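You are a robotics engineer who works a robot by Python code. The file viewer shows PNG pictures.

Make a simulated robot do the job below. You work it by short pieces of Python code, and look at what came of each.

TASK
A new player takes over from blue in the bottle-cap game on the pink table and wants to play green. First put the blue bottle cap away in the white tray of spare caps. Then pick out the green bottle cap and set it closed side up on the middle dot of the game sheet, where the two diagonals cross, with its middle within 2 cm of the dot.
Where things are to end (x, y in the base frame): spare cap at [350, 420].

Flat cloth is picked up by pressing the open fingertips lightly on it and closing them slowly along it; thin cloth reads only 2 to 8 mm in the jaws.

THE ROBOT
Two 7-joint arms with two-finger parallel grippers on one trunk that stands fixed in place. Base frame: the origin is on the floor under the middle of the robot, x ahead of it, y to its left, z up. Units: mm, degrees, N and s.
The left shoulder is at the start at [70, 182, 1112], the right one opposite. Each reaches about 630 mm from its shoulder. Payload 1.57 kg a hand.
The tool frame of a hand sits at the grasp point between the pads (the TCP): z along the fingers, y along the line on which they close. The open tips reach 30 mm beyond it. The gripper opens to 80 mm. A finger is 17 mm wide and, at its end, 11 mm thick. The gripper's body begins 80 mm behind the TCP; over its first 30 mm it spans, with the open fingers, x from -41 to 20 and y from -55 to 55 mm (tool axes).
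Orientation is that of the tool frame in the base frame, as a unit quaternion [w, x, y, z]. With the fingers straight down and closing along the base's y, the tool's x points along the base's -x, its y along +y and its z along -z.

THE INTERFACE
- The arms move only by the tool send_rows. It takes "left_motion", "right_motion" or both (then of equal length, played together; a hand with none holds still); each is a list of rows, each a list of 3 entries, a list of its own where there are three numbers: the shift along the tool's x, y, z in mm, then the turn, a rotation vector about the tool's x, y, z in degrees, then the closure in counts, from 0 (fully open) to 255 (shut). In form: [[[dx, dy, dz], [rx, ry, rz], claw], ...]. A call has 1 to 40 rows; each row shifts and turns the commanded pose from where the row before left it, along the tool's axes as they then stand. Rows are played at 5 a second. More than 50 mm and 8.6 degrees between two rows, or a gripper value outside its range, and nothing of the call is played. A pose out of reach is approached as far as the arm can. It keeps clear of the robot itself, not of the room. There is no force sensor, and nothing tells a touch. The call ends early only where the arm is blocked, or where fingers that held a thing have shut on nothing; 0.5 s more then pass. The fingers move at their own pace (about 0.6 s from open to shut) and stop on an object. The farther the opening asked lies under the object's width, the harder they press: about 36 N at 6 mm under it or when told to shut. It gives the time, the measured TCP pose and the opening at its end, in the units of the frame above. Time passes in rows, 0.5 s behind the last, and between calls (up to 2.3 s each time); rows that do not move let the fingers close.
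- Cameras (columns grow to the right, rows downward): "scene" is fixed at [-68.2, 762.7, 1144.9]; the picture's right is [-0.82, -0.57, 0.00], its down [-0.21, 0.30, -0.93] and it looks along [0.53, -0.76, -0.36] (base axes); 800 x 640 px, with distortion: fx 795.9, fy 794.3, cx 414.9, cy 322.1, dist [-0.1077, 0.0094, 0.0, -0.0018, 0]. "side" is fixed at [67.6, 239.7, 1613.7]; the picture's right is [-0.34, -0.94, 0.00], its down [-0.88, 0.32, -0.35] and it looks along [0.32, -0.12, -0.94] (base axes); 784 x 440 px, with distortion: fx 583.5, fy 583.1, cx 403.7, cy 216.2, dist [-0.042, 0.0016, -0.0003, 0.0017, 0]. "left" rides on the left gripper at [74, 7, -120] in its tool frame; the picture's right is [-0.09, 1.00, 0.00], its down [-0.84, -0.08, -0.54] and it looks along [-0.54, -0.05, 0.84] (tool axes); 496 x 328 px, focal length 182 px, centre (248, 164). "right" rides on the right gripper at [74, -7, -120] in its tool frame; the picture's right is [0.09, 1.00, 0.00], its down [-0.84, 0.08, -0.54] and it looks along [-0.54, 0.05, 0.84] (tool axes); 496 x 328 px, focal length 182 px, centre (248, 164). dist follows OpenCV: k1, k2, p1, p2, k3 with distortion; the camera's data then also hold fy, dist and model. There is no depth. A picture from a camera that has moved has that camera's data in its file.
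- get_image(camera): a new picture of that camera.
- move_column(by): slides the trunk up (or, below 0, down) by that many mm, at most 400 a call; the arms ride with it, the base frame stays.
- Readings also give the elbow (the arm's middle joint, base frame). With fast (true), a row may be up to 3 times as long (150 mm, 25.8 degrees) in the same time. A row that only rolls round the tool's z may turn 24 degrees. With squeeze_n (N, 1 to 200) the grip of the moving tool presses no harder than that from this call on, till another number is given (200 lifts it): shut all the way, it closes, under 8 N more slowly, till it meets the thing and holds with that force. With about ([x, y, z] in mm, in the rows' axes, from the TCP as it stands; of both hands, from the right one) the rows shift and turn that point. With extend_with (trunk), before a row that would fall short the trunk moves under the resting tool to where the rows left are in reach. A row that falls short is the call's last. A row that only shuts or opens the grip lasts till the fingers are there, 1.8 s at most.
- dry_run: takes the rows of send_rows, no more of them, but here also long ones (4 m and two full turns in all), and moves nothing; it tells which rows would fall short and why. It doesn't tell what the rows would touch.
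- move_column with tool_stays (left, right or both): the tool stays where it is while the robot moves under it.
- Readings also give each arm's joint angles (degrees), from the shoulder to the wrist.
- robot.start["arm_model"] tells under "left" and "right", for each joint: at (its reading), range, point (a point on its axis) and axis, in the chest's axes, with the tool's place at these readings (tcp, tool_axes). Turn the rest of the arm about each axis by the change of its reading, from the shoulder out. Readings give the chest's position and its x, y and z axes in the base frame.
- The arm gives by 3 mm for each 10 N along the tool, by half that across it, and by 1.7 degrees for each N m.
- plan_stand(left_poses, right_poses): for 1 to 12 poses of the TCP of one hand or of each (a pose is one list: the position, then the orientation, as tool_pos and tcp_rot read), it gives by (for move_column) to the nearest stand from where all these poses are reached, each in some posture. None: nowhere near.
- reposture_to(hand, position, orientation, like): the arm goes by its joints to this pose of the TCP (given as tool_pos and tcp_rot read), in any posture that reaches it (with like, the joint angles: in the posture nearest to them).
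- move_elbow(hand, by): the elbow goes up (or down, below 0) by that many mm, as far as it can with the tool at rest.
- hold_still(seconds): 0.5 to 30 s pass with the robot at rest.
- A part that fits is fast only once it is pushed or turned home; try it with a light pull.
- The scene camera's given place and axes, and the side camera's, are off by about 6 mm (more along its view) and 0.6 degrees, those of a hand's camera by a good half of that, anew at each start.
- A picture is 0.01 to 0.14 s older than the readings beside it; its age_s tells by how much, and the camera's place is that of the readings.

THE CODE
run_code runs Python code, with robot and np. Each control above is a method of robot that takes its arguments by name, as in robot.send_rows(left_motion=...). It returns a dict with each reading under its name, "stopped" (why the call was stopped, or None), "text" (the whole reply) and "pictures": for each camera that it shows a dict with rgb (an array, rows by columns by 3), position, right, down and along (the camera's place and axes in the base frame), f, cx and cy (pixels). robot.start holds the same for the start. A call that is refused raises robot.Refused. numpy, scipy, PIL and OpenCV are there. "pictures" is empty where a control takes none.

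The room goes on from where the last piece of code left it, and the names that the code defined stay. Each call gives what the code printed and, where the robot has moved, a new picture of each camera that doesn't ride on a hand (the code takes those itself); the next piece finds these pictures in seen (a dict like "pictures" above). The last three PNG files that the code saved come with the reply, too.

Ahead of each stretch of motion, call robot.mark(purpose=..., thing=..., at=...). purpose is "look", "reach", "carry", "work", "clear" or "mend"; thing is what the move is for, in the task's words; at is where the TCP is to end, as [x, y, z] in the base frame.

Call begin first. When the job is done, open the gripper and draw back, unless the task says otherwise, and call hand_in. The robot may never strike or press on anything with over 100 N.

Request:
begin()

```text
The code runs in /workdir/runs/start0.
t: 0.0
left_tool_pos: [304.1, 363.7, 986.2]
left_tcp_rot: [-0.001, -0.001, 1.0, 0.0]
left_finger_gap: 80.3
left_joint angles: [-8.2, 107.5, 15.3, 99.8, 108.1, -93.4, 14.0]
left_elbow: [99.8, 389.5, 1180.3]
right_tool_pos: [328.6, 22.5, 1058.8]
right_tcp_rot: [-0.001, -0.001, 1.0, -0.001]
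right_finger_gap: 80.1
right_joint angles: [111.1, 0.4, -75.5, 74.6, -72.6, 108.8, -100.2]
right_elbow: [268.5, -162.7, 1197.3]
trunk travel left (down, up): [-750.0, 190.0]
chest position: [3.1, 1.8, 1112.2]
chest axes: [[1.0, 0.0004, -0.0022], [-0.0004, 1.0, -0.002], [0.0022, 0.002, 1.0]]
at 0 s; pictures: scene, side
```

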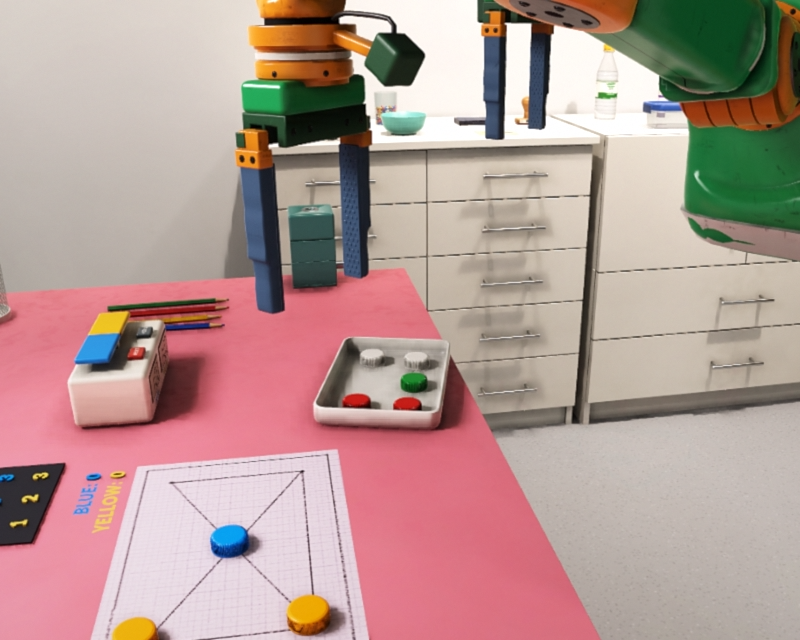

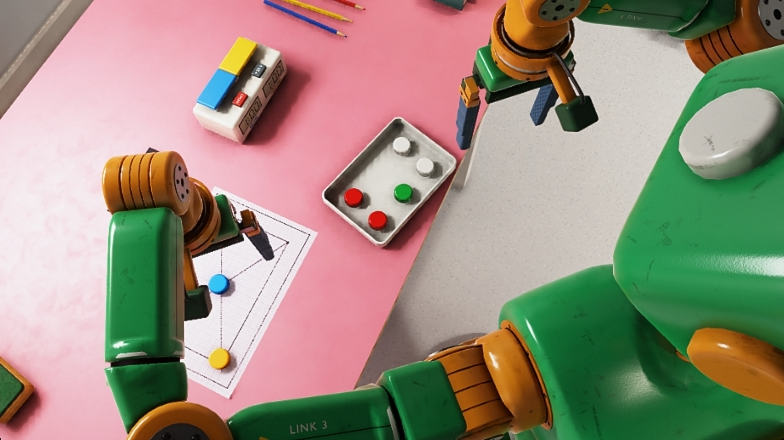

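```python
import cv2, pickle
from PIL import Image
print(robot.start.keys())
for k,v in robot.start['pictures'].items():
    print(k,{a:(b if a!='rgb' else b.shape) for a,b in v.items()})
print(robot.start['arm_model'])
pics={}
for c in ['scene','side','left','right']:
    r=robot.get_image(camera=c)
    pics[c]=r['pictures'][c]
    print(c,{a:(b if a!='rgb' else b.shape) for a,b in pics[c].items()})
Image.fromarray(pics['left']['rgb']).resize((1488,984),Image.LANCZOS).save('left0.png')
Image.fromarray(pics['side']['rgb']).resize((1568,880),Image.LANCZOS).save('side0.png')
Image.fromarray(pics['scene']['rgb']).resize((1600,1280),Image.LANCZOS).save('scene0.png')
```

```text
dict_keys(['stopped', 'text', 't', 'left_tool_pos', 'left_tcp_rot', 'left_finger_gap', 'left_joint angles', 'left_elbow', 'right_tool_pos', 'right_tcp_rot', 'right_finger_gap', 'right_joint angles', 'right_elbow', 'trunk travel left (down, up)', 'chest position', 'chest axes', 'pictures', 'arm_model'])
scene {'position': array([ -68.2,  762.7, 1144.9]), 'right': array([-0.8209, -0.5711,  0.    ]), 'down': array([-0.208 ,  0.299 , -0.9313]), 'along': array([ 0.5319, -0.7645, -0.3643]), 'f': 795.9, 'cx': 414.9, 'cy': 322.1, 'fy': 794.3, 'dist': array([-0.1077,  0.0094,  0.    , -0.0018,  0.    ]), 'model': 'radial', 'age_s': 0.063, 'rgb': (640, 800, 3)}
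right {'position': array([ 255.3,   16. , 1180. ]), 'right': array([-0.0926,  0.9957, -0.0013]), 'down': array([0.8371, 0.0785, 0.5415]), 'along': array([ 0.5392,  0.0491, -0.8408]), 'f': 182.3, 'cx': 248.0, 'cy': 164.0, 'age_s': 0.035, 'rgb': (328, 496, 3)}
left {'position': array([ 229.6,  368.6, 1106.9]), 'right': array([8.95e-02, 9.96e-01, 2.00e-04]), 'down': array([ 0.8368, -0.0752,  0.5424]), 'along': array([ 0.5402, -0.0483, -0.8401]), 'f': 182.3, 'cx': 248.0, 'cy': 164.0, 'age_s': 0.042, 'rgb': (328, 496, 3)}
side {'position': array([  67.6,  239.7, 1613.7]), 'right': array([-0.3443, -0.9389,  0.    ]), 'down': array([-0.8809,  0.3231, -0.3458]), 'along': array([ 0.3246, -0.1191, -0.9383]), 'f': 583.5, 'cx': 403.7, 'cy': 216.2, 'fy': 583.1, 'dist': array([-0.042 ,  0.0016, -0.0003,  0.0017,  0.    ]), 'model': 'radial', 'age_s': 0.056, 'rgb': (440, 784, 3)}
{'left': {'at': [-8.18, 107.47, 15.28, 99.77, 108.09, -93.35, 14.01], 'range': [[-66.0, 170.0], [-23.0, 147.0], [-147.0, 147.0], [2.0, 144.0], [-164.0, 164.0], [-115.0, 115.0], [-172.0, 172.0]], 'point': [[67.5, 127.6, 0.2], [67.5, 179.8, 0.3], [70.3, 242.3, 19.9], [98.9, 386.2, 68.2], [166.1, 391.5, 79.2], [298.9, 358.6, 87.5], [299.1, 358.8, 32.5]], 'axis': [[0.0, -1.0, -0.002], [0.9901, 0.0003, -0.1401], [-0.0421, -0.9533, -0.2991], [0.132, 0.2915, -0.9474], [-0.9688, 0.24, -0.0611], [-0.2402, -0.9707, -0.0044], [-0.0036, -0.0036, 1.0]], 'slides': [False, False, False, False, False, False, False], 'tcp': [299.6, 359.3, -122.5], 'tool_axes': [[-1.0, -0.0018, -0.0036], [-0.0019, 1.0, 0.0036], [0.0036, 0.0036, -1.0]]}, 'right': {'at': [111.11, 0.37, -75.47, 74.59, -72.57, 108.81, -100.18], 'range': [[-66.0, 170.0], [-23.0, 147.0], [-147.0, 147.0], [2.0, 144.0], [-164.0, 164.0], [-115.0, 115.0], [-172.0, 172.0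]], 'point': [[67.5, -132.0, -0.3], [67.5, -184.3, -0.4], [128.6, -184.7, 23.3], [269.2, -164.2, 84.0], [300.5, -110.0, 111.5], [323.2, 17.6, 156.1], [323.4, 17.7, 101.1]], 'axis': [[0.0, -1.0, -0.002], [0.3623, 0.0019, -0.9321], [0.932, -0.0072, 0.3623], [-0.3522, -0.2528, 0.9011], [0.1656, 0.9308, 0.3258], [-0.9844, 0.1762, -0.0029], [0.0035, 0.003, -1.0]], 'slides': [False, False, False, False, False, False, False], 'tcp': [323.9, 18.2, -53.9], 'tool_axes': [[-1.0, -0.0005, -0.0035], [-0.0005, 1.0, 0.003], [0.0035, 0.003, -1.0]]}}
scene {'position': array([ -68.2,  762.7, 1144.9]), 'right': array([-0.8209, -0.5711,  0.    ]), 'down': array([-0.208 ,  0.299 , -0.9313]), 'along': array([ 0.5319, -0.7645, -0.3643]), 'f': 795.9, 'cx': 414.9, 'cy': 322.1, 'fy': 794.3, 'dist': array([-0.1077,  0.0094,  0.    , -0.0018,  0.    ]), 'model': 'radial', 'age_s': 0.063, 'rgb': (640, 800, 3)}
side {'position': array([  67.6,  239.7, 1613.7]), 'right': array([-0.3443, -0.9389,  0.    ]), 'down': array([-0.8809,  0.3231, -0.3458]), 'along': array([ 0.3246, -0.1191, -0.9383]), 'f': 583.5, 'cx': 403.7, 'cy': 216.2, 'fy': 583.1, 'dist': array([-0.042 ,  0.0016, -0.0003,  0.0017,  0.    ]), 'model': 'radial', 'age_s': 0.056, 'rgb': (440, 784, 3)}
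left {'position': array([ 229.6,  368.6, 1106.9]), 'right': array([8.95e-02, 9.96e-01, 2.00e-04]), 'down': array([ 0.8368, -0.0752,  0.5424]), 'along': array([ 0.5402, -0.0483, -0.8401]), 'f': 182.3, 'cx': 248.0, 'cy': 164.0, 'age_s': 0.042, 'rgb': (328, 496, 3)}
right {'position': array([ 255.3,   16. , 1180. ]), 'right': array([-0.0926,  0.9957, -0.0013]), 'down': array([0.8371, 0.0785, 0.5415]), 'along': array([ 0.5392,  0.0491, -0.8408]), 'f': 182.3, 'cx': 248.0, 'cy': 164.0, 'age_s': 0.035, 'rgb': (328, 496, 3)}
at 0 s; pictures: left0.png, side0.png, scene0.png
```

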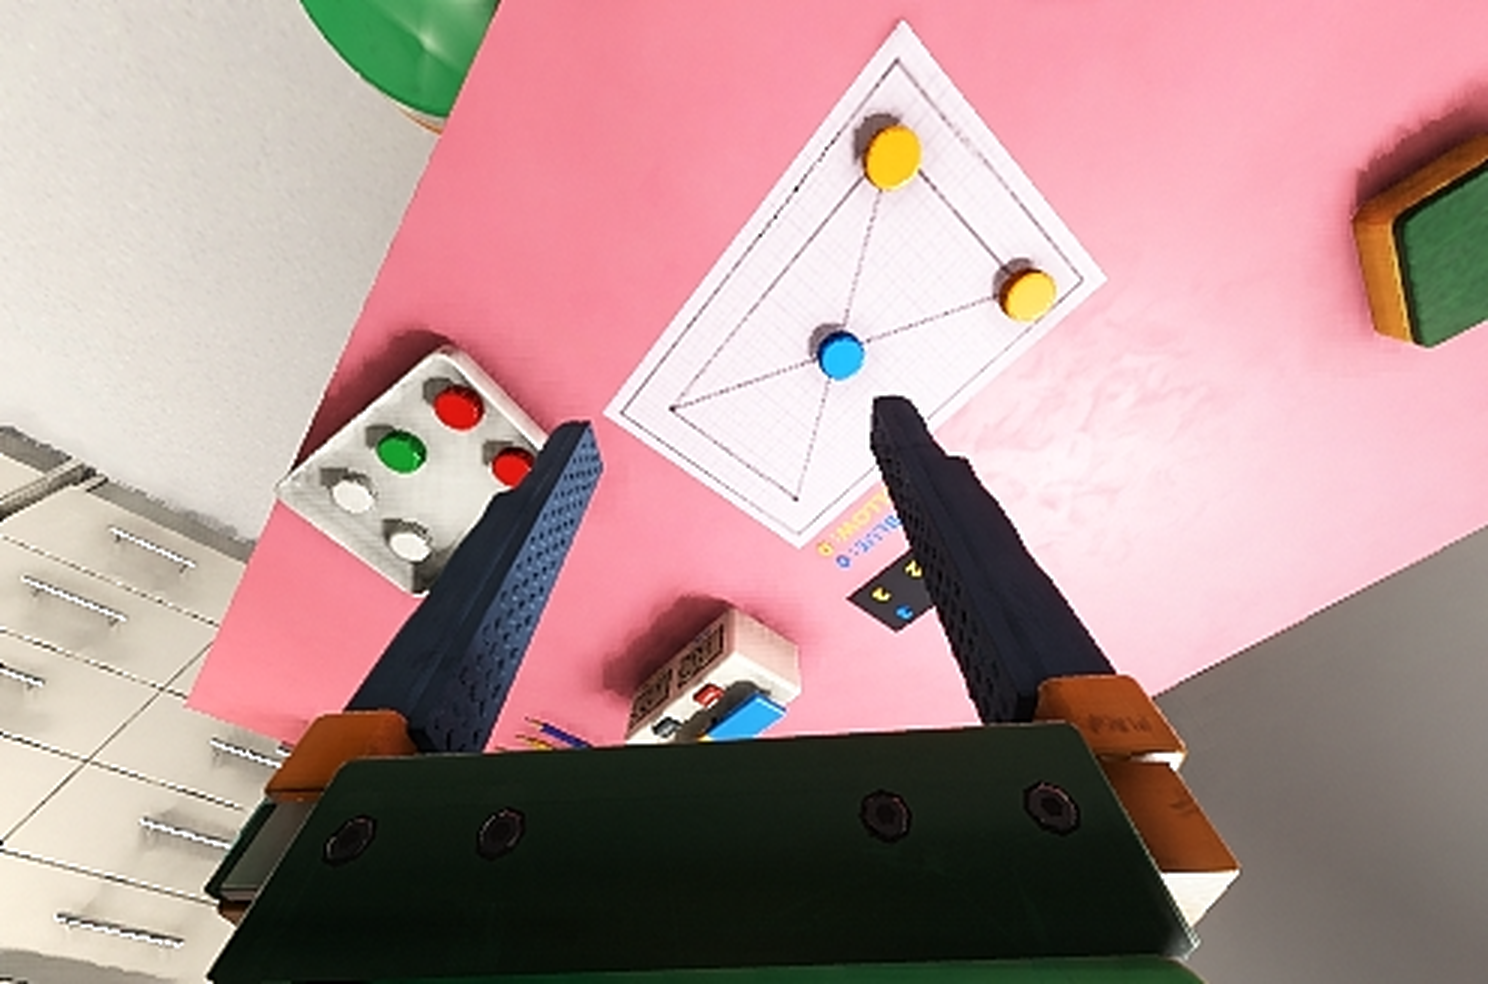

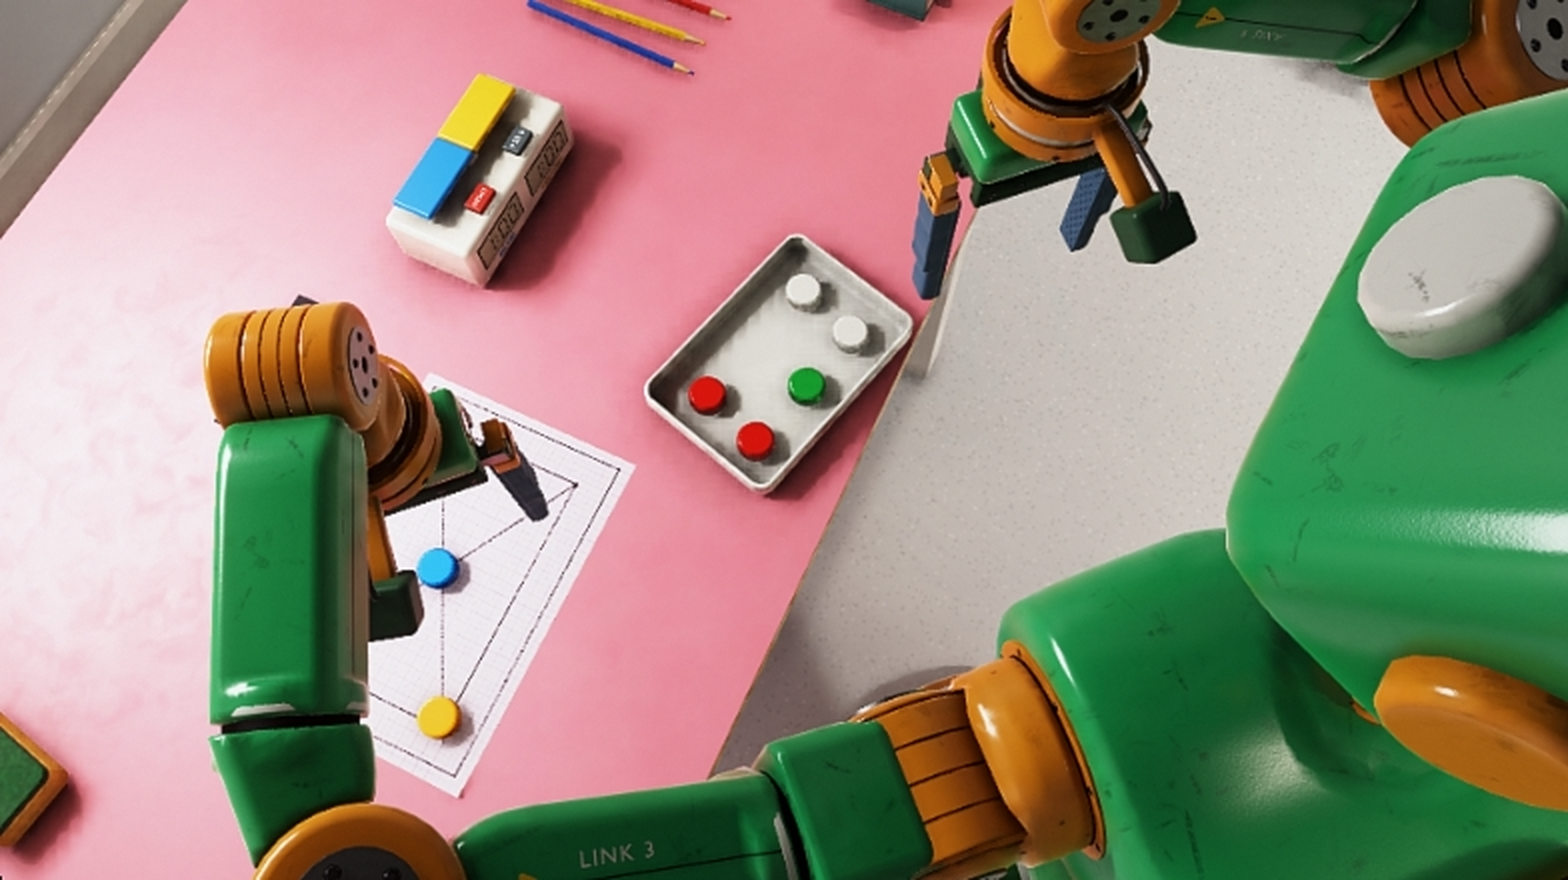

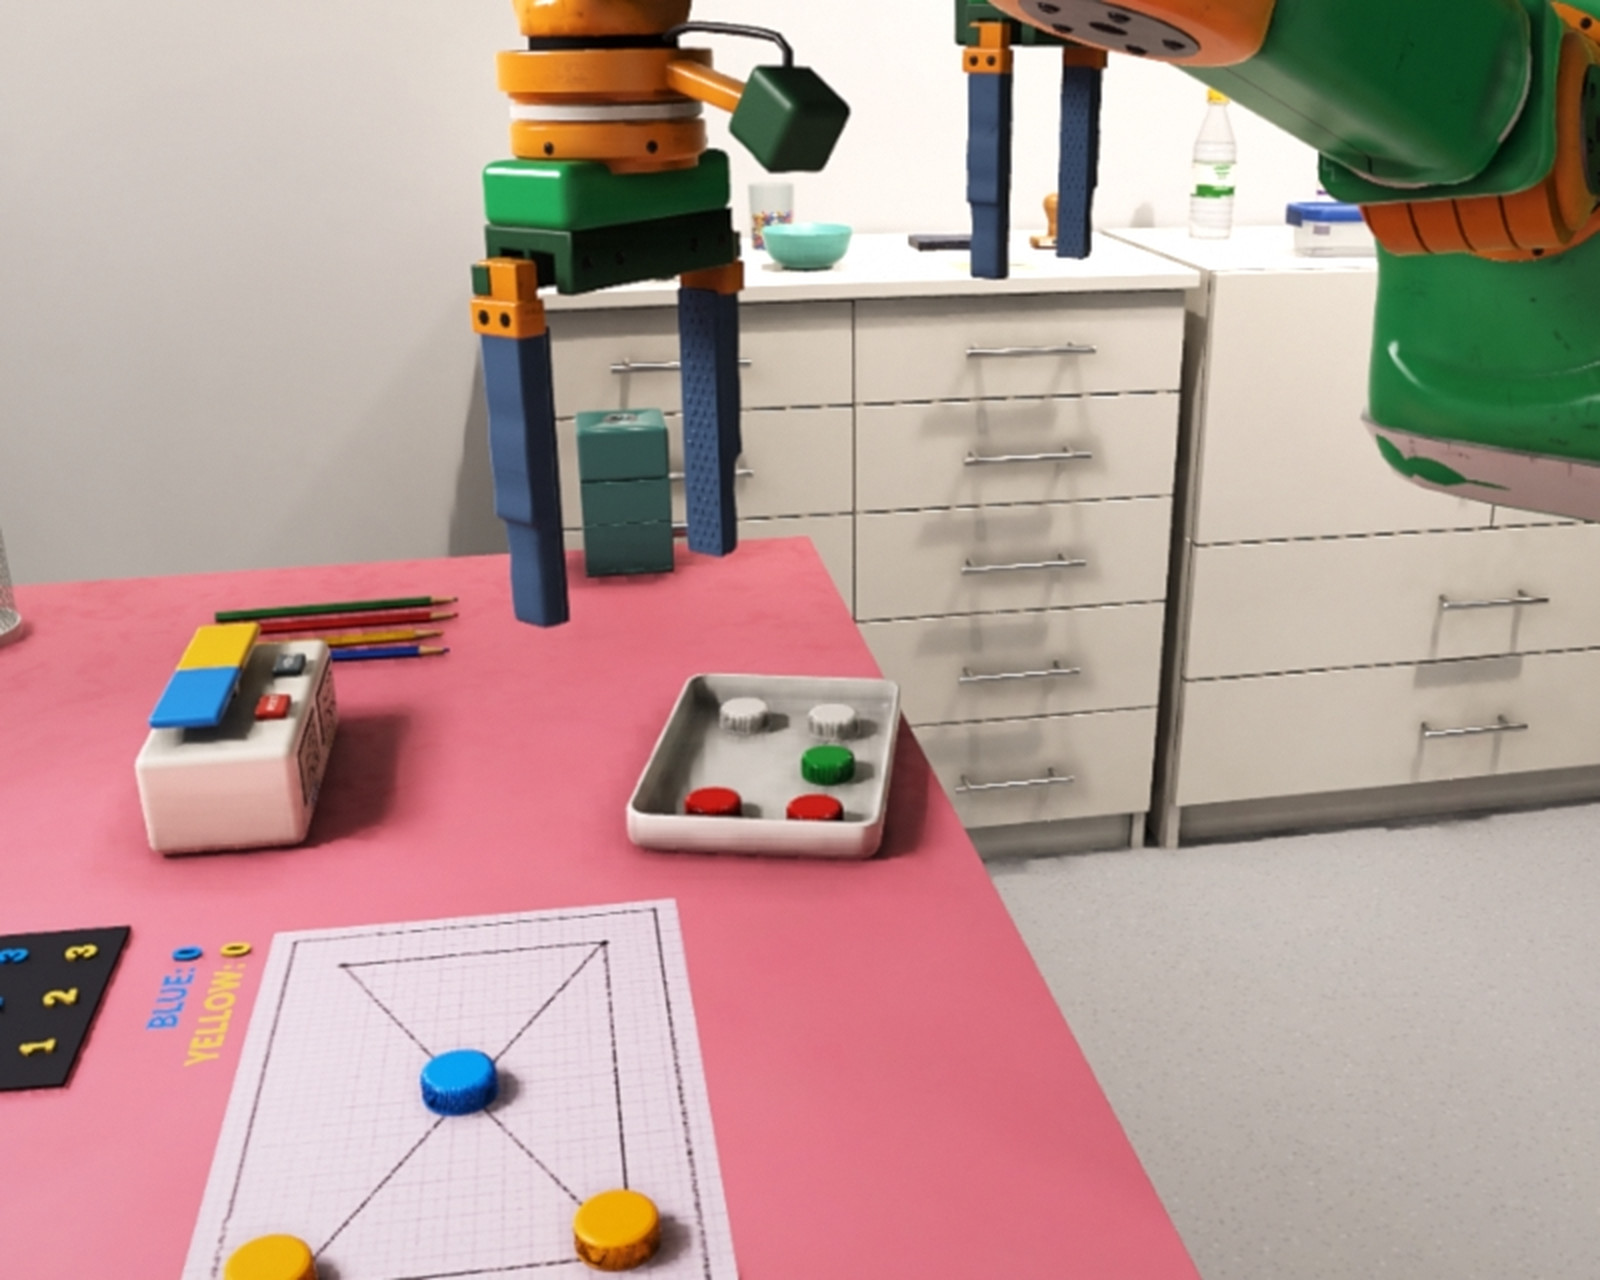

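```python
def ray(p,u,v):
    fx=p['f']; fy=p.get('fy',fx)
    if 'dist' in p:
        K=np.array([[fx,0,p['cx']],[0,fy,p['cy']],[0,0,1]])
        x,y=cv2.undistortPoints(np.array([[[u,v]]],float),K,np.array(p['dist'],float))[0,0]
    else:
        x,y=(u-p['cx'])/fx,(v-p['cy'])/fy
    d=x*np.array(p['right'])+y*np.array(p['down'])+np.array(p['along'])
    return np.array(p['position'],float),d/np.linalg.norm(d)
def proj(p,P):
    d=np.array(P,float)-p['position']
    x,y,z=d@p['right'],d@p['down'],d@p['along']
    x/=z;y/=z
    if 'dist' in p:
        k1,k2,p1,p2,k3=p['dist']; r2=x*x+y*y; s=1+k1*r2+k2*r2*r2+k3*r2**3
        x,y=x*s+2*p1*x*y+p2*(r2+2*x*x),y*s+p1*(r2+2*y*y)+2*p2*x*y
    return np.array([p['cx']+p['f']*x,p['cy']+p.get('fy',p['f'])*y])
def tri(rs):
    A=np.zeros((3,3));b=np.zeros(3)
    for o,d in rs:
        M=np.eye(3)-np.outer(d,d);A+=M;b+=M@o
    P=np.linalg.solve(A,b)
    return P,[round(float(np.linalg.norm(np.cross(P-o,d))),1) for o,d in rs]
def onz(p,u,v,z):
    o,d=ray(p,u,v); return o+d*(z-o[2])/d[2]
def crop(p,box,s,name):
    Image.fromarray(p['rgb']).crop(box).resize(((box[2]-box[0])*s,(box[3]-box[1])*s),Image.BICUBIC).save(name)
S={'left':3,'side':2,'scene':2}
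obs={
'blue':{'left':(841,356),'side':(437,567),'scene':(459,1070)},
'green':{'left':(401,453),'side':(807,384),'scene':(828,757)},
'yel1':{'left':(893,156),'side':(438,717),'scene':(617,1215)},
'red1':{'left':(457,408),'side':(756,439),'scene':(815,807)},
'red2':{'left':(512,467),'side':(707,394),'scene':(713,799)},
'wh1':{'left':(351,494),'side':(850,332),'scene':(833,714)},
'wh2':{'left':(409,542),'side':(804,290),'scene':(744,708)},
'dotA':{'left':(673,408),'side':(576,485),'scene':(605,943)},
'dotB':{'left':(796,498),'scene':(343,965)},
'shA':{'left':(603,413),'side':(635,466),'scene':(675,899)},
'shB':{'left':(798,548),'side':(429,374),'scene':(274,934)},
}
for k,o in obs.items():
    rs=[ray(pics[c],(u+.5)/S[c]-.5,(v+.5)/S[c]-.5) for c,(u,v) in o.items()]
    P,e=tri(rs); print(k,P.round(1),e, [tri([rs[i],rs[j]])[0].round(1) for i in range(len(rs)) for j in range(i)])
Image.fromarray(pics['right']['rgb']).resize((1488,984),Image.LANCZOS).save('right0.png')
crop(pics['side'],(310,105,470,255),7,'side_tray.png')
crop(pics['scene'],(300,325,465,440),8,'scene_tray.png')
```

```text
blue [352.1 423.5 762.9] [3.6, 7.5, 4.8] [array([315.3, 403.9, 875.2]), array([352. , 419.7, 758.9]), array([351. , 425.9, 764.9])]
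green [390.6 115.8 771.6] [1.9, 7.4, 6.7] [array([389.8, 120.5, 781.4]), array([392.9, 106. , 763.6]), array([391. , 116.5, 770.7])]
yel1 [244.3 450.3 763.5] [3.4, 7.1, 4.5] [array([241.8, 442.9, 799.3]), array([243.2, 447.1, 759.8]), array([243.5, 452.6, 765.7])]
red1 [361.6 167.9 771.4] [2.6, 7.3, 6.1] [array([359.5, 172.9, 785.2]), array([363.2, 159.2, 763.5]), array([362.1, 169.1, 770.4])]
red2 [409.5 190.8 771.8] [3.7, 7.9, 5.6] [array([405.3, 195.4, 787. ]), array([412. , 182.3, 763.9]), array([410.4, 192.5, 770.8])]
wh1 [419.3  68.6 773.9] [3.2, 8.0, 6.6] [array([417.4,  74.2, 785. ]), array([424.3,  53.9, 763. ]), array([420.6,  69.3, 772. ])]
wh2 [467.4  89.9 772.6] [3.0, 7.9, 5.7] [array([465.6,  94.1, 781.2]), array([470.9,  79.7, 764.7]), array([468.9,  90.7, 771.4])]
dotA [380.9 308.1 754.2] [3.5, 7.7, 6.2] [array([371.7, 310.6, 784.9]), array([382.4, 302.2, 747.6]), array([380. , 310.5, 754.7])]
dotB [466.3 386.5 748.4] [1.9, 1.9] [array([466.3, 386.5, 748.4])]
shA [379.1 260.2 756. ] [4.4, 8.1, 6.7] [array([371.2, 265. , 784.4]), array([382.4, 251.6, 746.7]), array([378.3, 263. , 755.8])]
shB [513.6 391.9 753. ] [5.1, 8.4, 5.6] [array([505.9, 391.3, 769.2]), array([517.8, 386.3, 746.3]), array([511.1, 395.2, 754.7])]
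at 0 s; pictures: right0.png, side_tray.png, scene_tray.png
```

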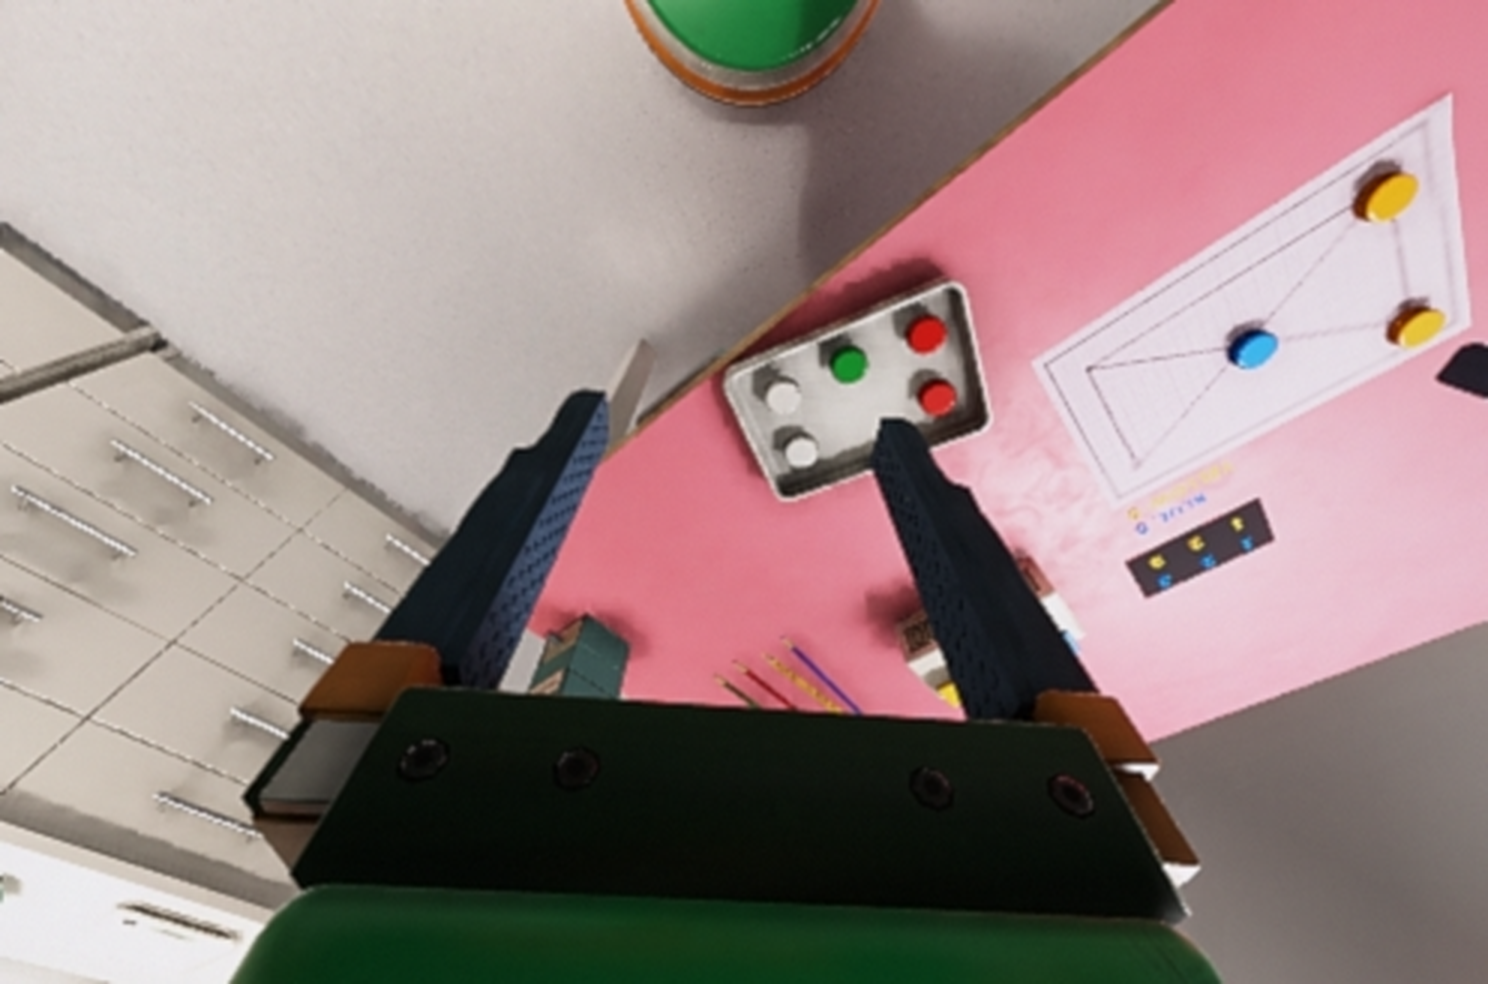

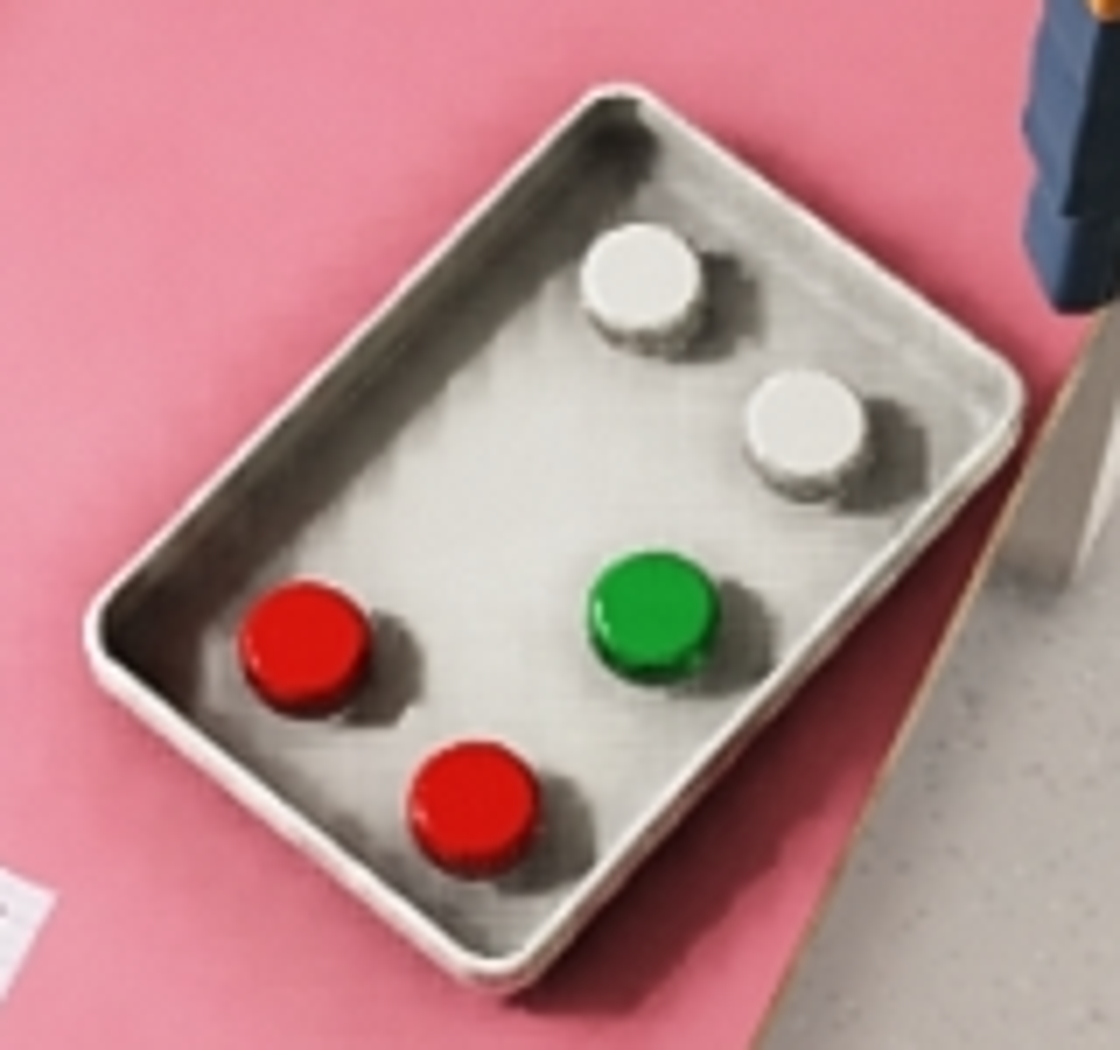

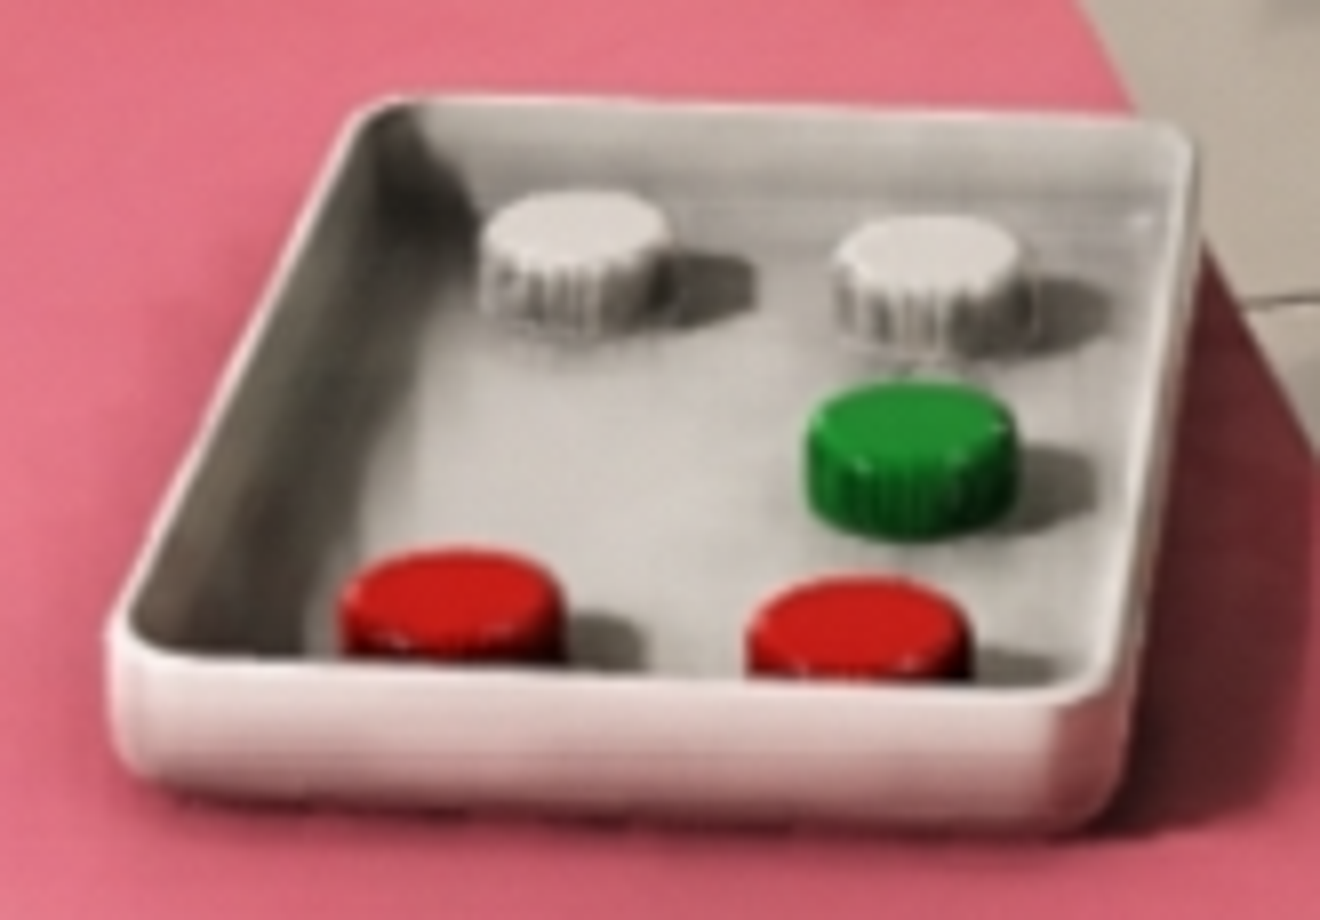

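```python
crop(pics['left'],(180,0,380,195),6,'a.png')
crop(pics['right'],(335,20,496,175),7,'b.png')
crop(pics['scene'],(80,430,380,640),5,'c.png')
```

```text
at 0 s; pictures: a.png, b.png, c.png
```

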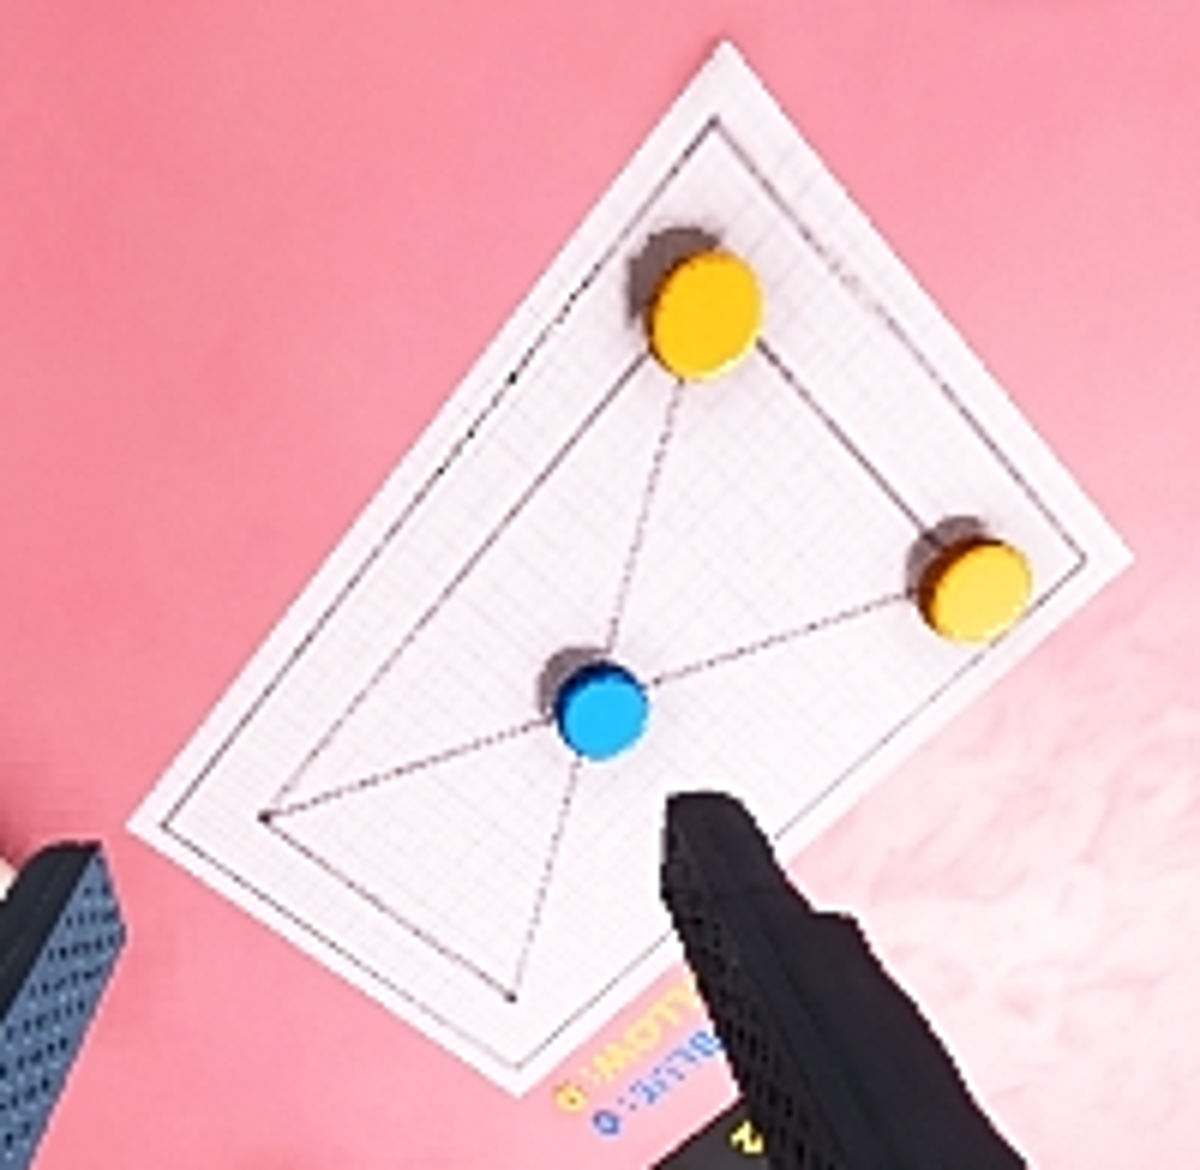

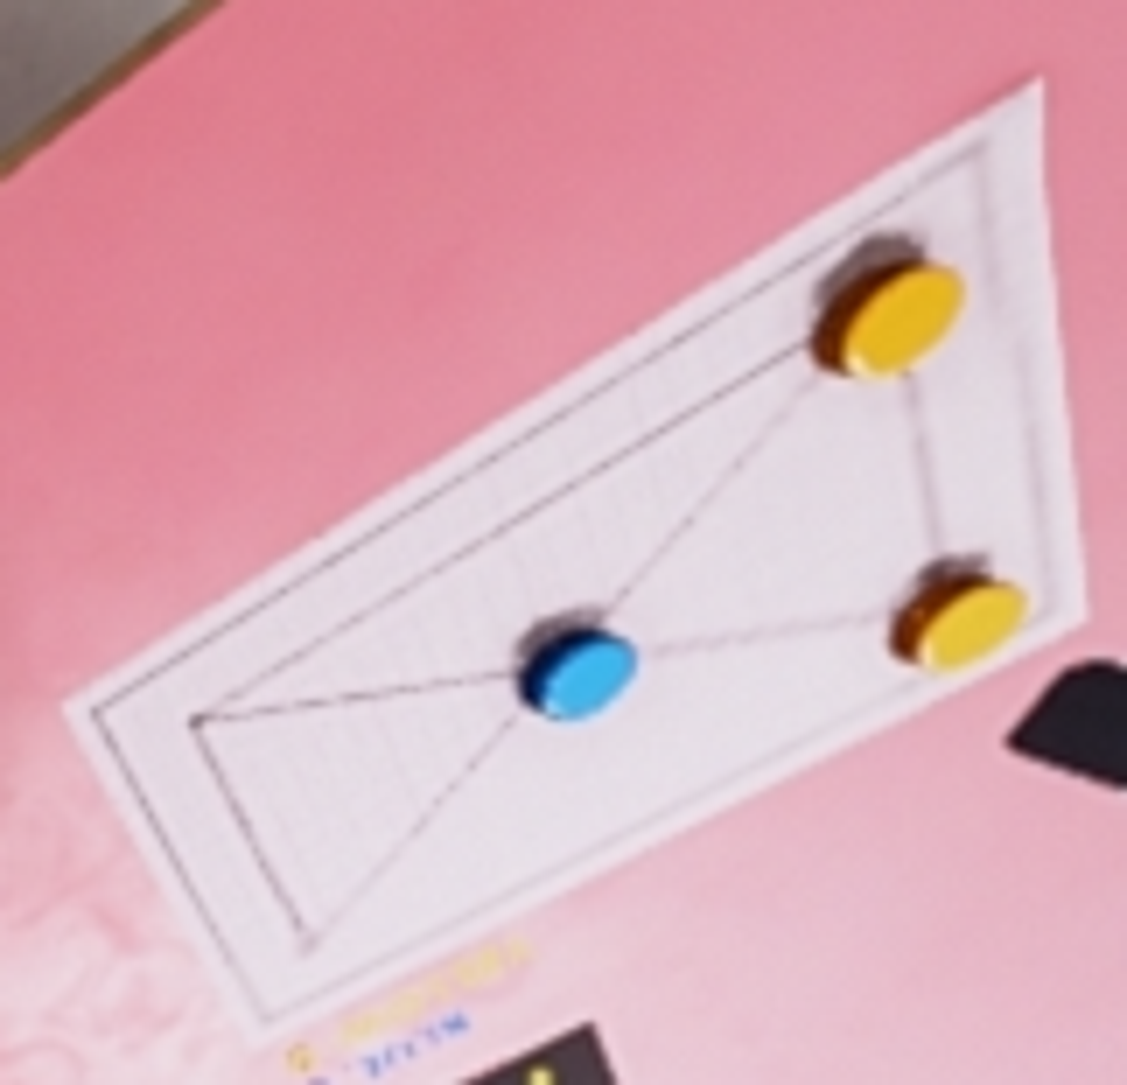

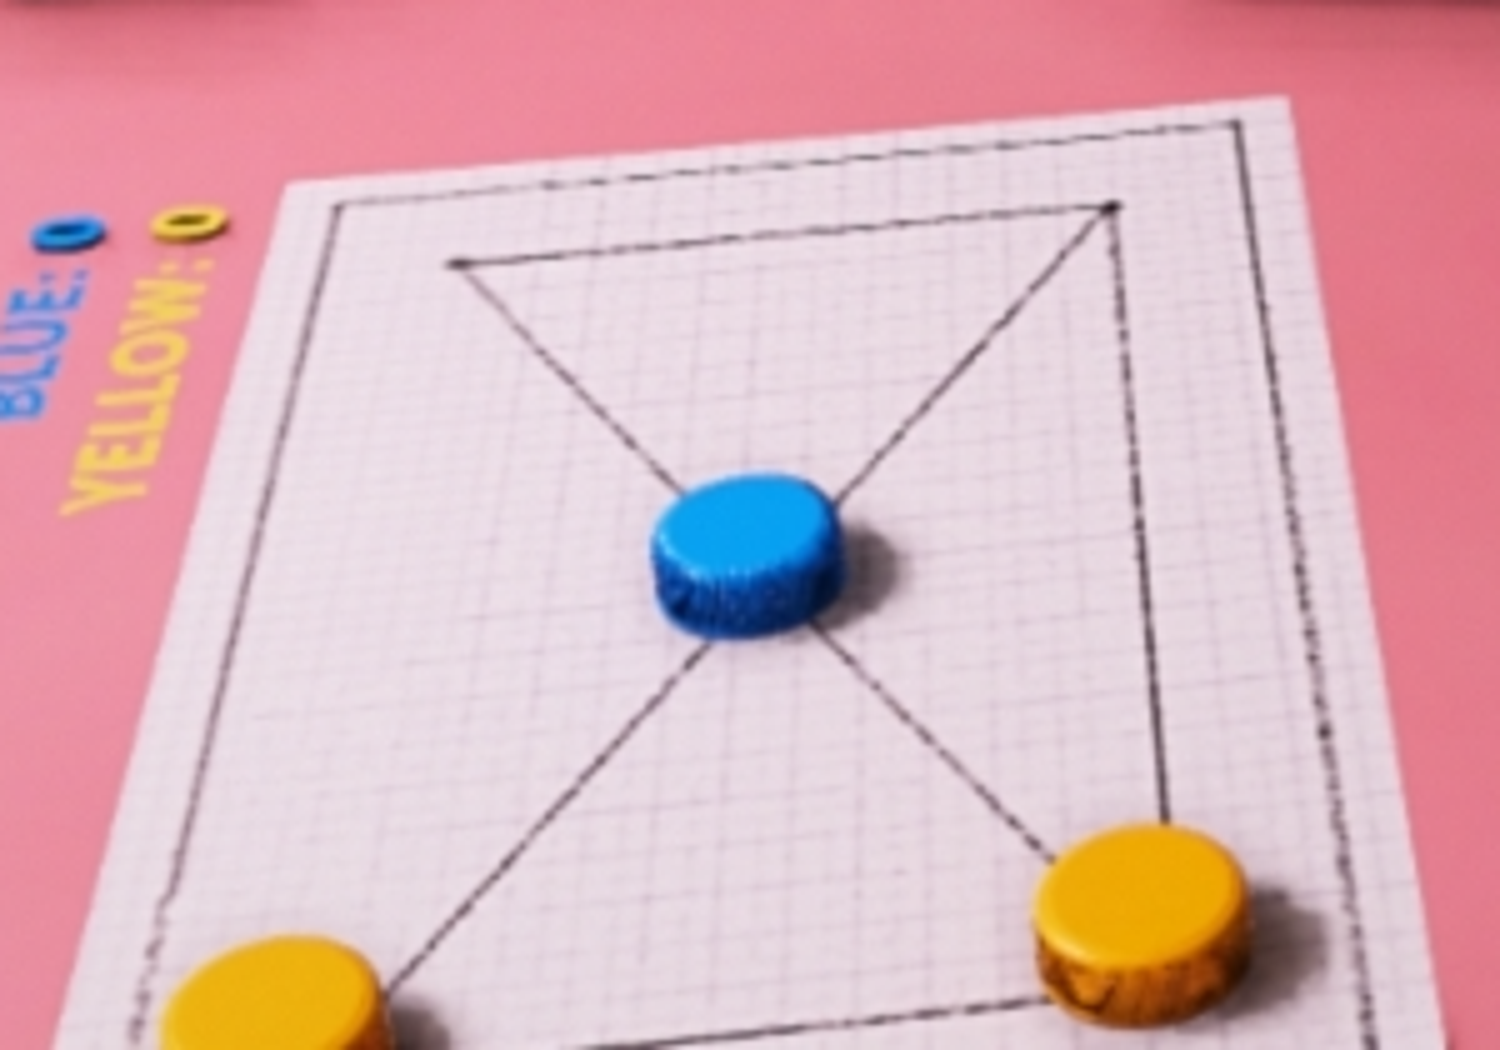

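```python
from scipy.optimize import least_squares
from scipy.spatial.transform import Rotation as Rot
def px(u,v,s,x0=0,y0=0): return (x0+u/s, y0+v/s)   # continuous coordinates (edge origin)
O=[] # (picture key, point, uv)
def add(c,s,x0,y0,d):
    for k,(u,v) in d.items(): O.append((c,k,np.array(px(u,v,s,x0,y0))))
add('left',6,180,0,dict(shA=(126,826),shB=(519,1098),shC=(1136,556),shD=(726,37),inA=(163,825),inB=(517,1068),inC=(1086,560),inD=(715,120),dotA=(266,818),dotB=(512,997),blue=(603,714),yel1=(707,315),yel2=(981,591)))
add('right',7,335,20,dict(shA=(61,708),shC=(1089,620),shD=(1042,74),inA=(93,712),inB=(270,1020),inD=(982,148),dotA=(196,721),dotB=(308,947),blue=(587,675),yel1=(904,320),yel2=(975,626)))
add('scene',5,80,430,dict(shA=(1288,95),shB=(287,184),inA=(1238,123),inB=(338,206),dotA=(1112,207),dotB=(458,264),blue=(746,526),yel1=(1142,892)))
add('side',2,0,0,dict(shA=(635,466),shB=(429,374),shD=(460,797),inA=(619,469),inD=(456,776),dotA=(576,485),blue=(436,567),yel1=(437,718)))
add('side',7,310,105,dict(green=(654,607),red1=(474,799),red2=(304,639),wh1=(805,423),wh2=(641,277)))
add('scene',8,300,325,dict(green=(914,424),red1=(862,625),red2=(453,597),wh1=(929,253),wh2=(577,229)))
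add('left',3,0,0,dict(green=(400,454),red1=(457,409),wh1=(350,495),wh2=(408,543)))
add('right',3,0,0,dict(green=(849,366),red1=(928,335),red2=(938,399),wh1=(783,398),wh2=(800,451)))
camof={k:k for k in pics}
def adj(p,e):
    q=dict(p); A=np.array([p['right'],p['down'],p['along']]).T
    U,_,Vt=np.linalg.svd(A);A=U@Vt
    q['position']=p['position']+A@e[:3]
    B=A@Rot.from_rotvec(np.radians(e[3:])).as_matrix()
    q['right'],q['down'],q['along']=B.T
    return q
flat=lambda k:k[:2] in('sh','in','do')
def ba(off=0.0,verbose=True):
    cams=['scene','side','left','right']; names=sorted({k for _,k,_ in O})
    X0=[tri([ray(pics[c],*uv) for c,k2,uv in O if k2==k])[0] for k in names]
    x0=np.r_[np.zeros(24),750,np.ravel(X0)]
    def res(x):
        E={c:x[6*i:6*i+6] for i,c in enumerate(cams)}; zt=x[24]; X=dict(zip(names,x[25:].reshape(-1,3)))
        Q={k:adj(pics[k],E[camof[k]]) for k in camof}
        r=[(proj(Q[c],X[k])-(uv-off))/0.35 for c,k,uv in O]
        for c in cams:
            s=1 if c in('scene','side') else .55
            r.append(E[c]/(s*np.array([3.5,3.5,6,.35,.35,.35])))
        r.append([(X[k][2]-zt)/.2 for k in names if flat(k)])
        return np.concatenate(r)
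    s=least_squares(res,x0); x=s.x; C=np.linalg.inv(s.jac.T@s.jac); sd=np.sqrt(np.diag(C))
    E={c:x[6*i:6*i+6] for i,c in enumerate(cams)}; X=dict(zip(names,x[25:].reshape(-1,3)))
    print('cost',s.cost,'table',x[24].round(1),sd[24].round(1))
    if verbose:
        for c in cams: print(c,E[c].round(2))
        for i,k in enumerate(names): print(k,X[k].round(1),sd[25+3*i:28+3*i].round(1))
    return E,X,x[24]
E,X,zt=ba(0.5); E,X,zt=ba(0.0)
print(np.linalg.norm(X['shA']-X['shB']),np.linalg.norm(X['shA']-X['shD']))
Q={k:adj(pics[k],E[camof[k]]) for k in camof}
# sizes
def dia(c,P,npx): return npx*((P-Q[c]['position'])@Q[c]['along'])/Q[c]['f']
print('blue',dia('scene',X['blue'],192/5),'green',dia('scene',X['green'],214/8),dia('side',X['green'],133/7))
for nm,a,b in [('c1',(90,635),(118,630)),('c2',(500,978),(1100,700)),('c3',(1020,395),(1185,130)),('c4',(618,88),(375,100))]:
    print(nm,tri([ray(Q['side'],*px(*a,7,310,105)),ray(Q['scene'],*px(*b,8,300,325))]))
```

```text
Traceback (most recent call last):
  File "code4", line 45, in <module>
    E,X,zt=ba(0.5); E,X,zt=ba(0.0)
           ~~^^^^^
  File "code4", line 27, in ba
    X0=[tri([ray(pics[c],*uv) for c,k2,uv in O if k2==k])[0] for k in names]
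        ~~~^^^^^^^^^^^^^^^^^^^^^^^^^^^^^^^^^^^^^^^^^^^^^^
  File "code2", line 23, in tri
    P=np.linalg.solve(A,b)
numpy.linalg.LinAlgError: Singular matrix
at 0 s; pictures: none, as the robot has not moved
```

```python
O=[o for o in O if o[1]!='inC']
E,X,zt=ba(0.5); E,X,zt=ba(0.0)
print(np.linalg.norm(X['shA']-X['shB']),np.linalg.norm(X['shA']-X['shD']))
Q={k:adj(pics[k],E[camof[k]]) for k in camof}
def dia(c,P,npx): return npx*((P-Q[c]['position'])@Q[c]['along'])/Q[c]['f']
print('blue',dia('scene',X['blue'],192/5),'green',dia('scene',X['green'],214/8),dia('side',X['green'],133/7))
for nm,a,b in [('c1',(90,635),(122,640)),('c2',(500,978),(1100,690)),('c3',(1020,395),(1185,130)),('c4',(618,88),(375,100))]:
    print(nm,tri([ray(Q['side'],*px(*a,7,310,105)),ray(Q['scene'],*px(*b,8,300,325))]))
```

```text
cost 33.48176314347592 table 754.6 3.1
scene [-1.05 -1.35  6.17  0.11 -0.18  0.38]
side [ 2.64  0.34 -2.99 -0.11  0.55  0.34]
left [ 1.61  0.96  0.37  0.02 -0.12 -0.14]
right [-0.31 -1.51  0.01 -0.16  0.07 -0.17]
blue [352.9 420.6 764.8] [2.  1.9 3. ]
dotA [381.9 304.7 754.6] [2.  1.6 3.1]
dotB [465.2 387.5 754.6] [2.4 1.9 3.1]
green [393.5 109.2 769.3] [2.2 1.7 3.3]
inA [382.4 268.8 754.6] [2.  1.6 3.1]
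inB [499.  388.  754.7] [2.6 1.9 3.1]
inD [203.4 448.7 754.6] [1.8 2.  3.1]
red1 [364.  162.8 769.6] [2.  1.6 3.2]
red2 [413.4 185.1 769.1] [2.2 1.6 3.2]
shA [380.9 256.  754.7] [2.  1.6 3.1]
shB [513.6 388.5 754.6] [2.6 1.9 3.1]
shC [320.5 583.2 754.6] [2.  2.8 3.1]
shD [187.3 450.5 754.8] [1.8 2.  3.1]
wh1 [423.7  61.  770.5] [2.3 1.9 3.4]
wh2 [471.5  82.9 770.1] [2.5 1.8 3.4]
yel1 [245.3 447.8 765. ] [1.7 1.9 3. ]
yel2 [324.  533.1 765.5] [2.  2.6 3.4]
cost 33.21511945879442 table 755.3 3.1
scene [-1.32 -1.89  5.68  0.14 -0.27  0.4 ]
side [ 2.36  0.23 -2.67 -0.04  0.45  0.31]
left [ 1.6   0.81  0.44  0.04 -0.14 -0.13]
right [-0.4  -1.57  0.07 -0.12  0.05 -0.17]
blue [353.4 421.4 765.4] [2.  1.9 3. ]
dotA [382.5 305.5 755.2] [2.  1.6 3.1]
dotB [465.7 388.3 755.3] [2.4 1.9 3.1]
green [394.  110.1 770. ] [2.2 1.7 3.3]
inA [382.9 269.6 755.3] [2.  1.6 3.1]
inB [499.6 388.8 755.4] [2.6 1.9 3.1]
inD [203.9 449.2 755.3] [1.8 2.  3.1]
red1 [364.6 163.7 770.3] [2.  1.6 3.2]
red2 [414.  186.1 769.8] [2.2 1.6 3.2]
shA [381.5 256.9 755.4] [2.  1.6 3.1]
shB [514.1 389.4 755.3] [2.6 1.9 3.1]
shC [321.1 583.6 755.3] [2.  2.8 3.1]
shD [187.8 451.  755.5] [1.8 2.  3.1]
wh1 [424.2  62.  771.2] [2.3 1.8 3.4]
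wh2 [472.1  84.  770.9] [2.5 1.8 3.4]
yel1 [245.9 448.4 765.5] [1.7 1.9 3. ]
yel2 [324.5 533.6 766.2] [2.  2.6 3.4]
187.49624192380153 274.15336344667213
blue 29.818520464603004 green 29.42400358469541 29.818353434216956
c1 (array([429.32585889, 231.20627891, 777.82225133]), [1.0, 1.0])
c2 (array([321.88129532, 172.48967066, 777.20688344]), [0.0, 0.0])
c3 (array([410.72316084,  14.99515528, 777.37186787]), [0.1, 0.1])
c4 (array([518.13192889,  73.30403258, 777.20035178]), [1.1, 1.1])
at 0 s; pictures: none, as the robot has not moved
```

```python
state=robot.start
def Rq(q): return Rot.from_quat([q[1],q[2],q[3],q[0]])
def Ryaw(a): return Rot.from_euler('z',a,degrees=True)*Rot.from_matrix(np.diag([-1.,1,-1]))
def claw(g): return int(round(np.clip(255*(1-g/80),0,255)))
def cur(): return np.array(state['left_tool_pos'],float),Rq(state['left_tcp_rot'])
def torows(poses,p0=None,R0=None):
    if p0 is None: p0,R0=cur()
    rows=[]
    for p,R,c in poses:
        rows.append([[float(v) for v in R0.inv().apply(np.array(p,float)-p0)],[float(v) for v in (R0.inv()*R).as_rotvec(degrees=True)],int(c)])
        p0,R0=np.array(p,float),R
    return rows
YAW=29.5; RY=Ryaw(YAW)
way=[(353,421,835),(353,421,786),(353,421,845),(443,135,845),(443,135,789),(443,135,825),(394,110,825),(394,110,789),(394,110,845),(353,421,845),(353,421,786),(353,421,900)]
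r=robot.dry_run(left_motion=torows([(w,RY,100) for w in way]))
print(r['text'])
crop(pics['scene'],(230,220,390,330),8,'a.png')
crop(pics['left'],(150,110,350,200),7,'b.png')
```

```text
left hand would fall short: row 2, 4, 5, 6, 7, 8, 9, 10, 11 (row 2: joint 1 at its end (1 is at the shoulder); short by 24.0 mm and 0.0 degrees; another posture of the arm reaches the last pose; with extend_with the robot looks for a place from which the rows are in reach)
at 0 s; pictures: scene, side, a.png, b.png
```

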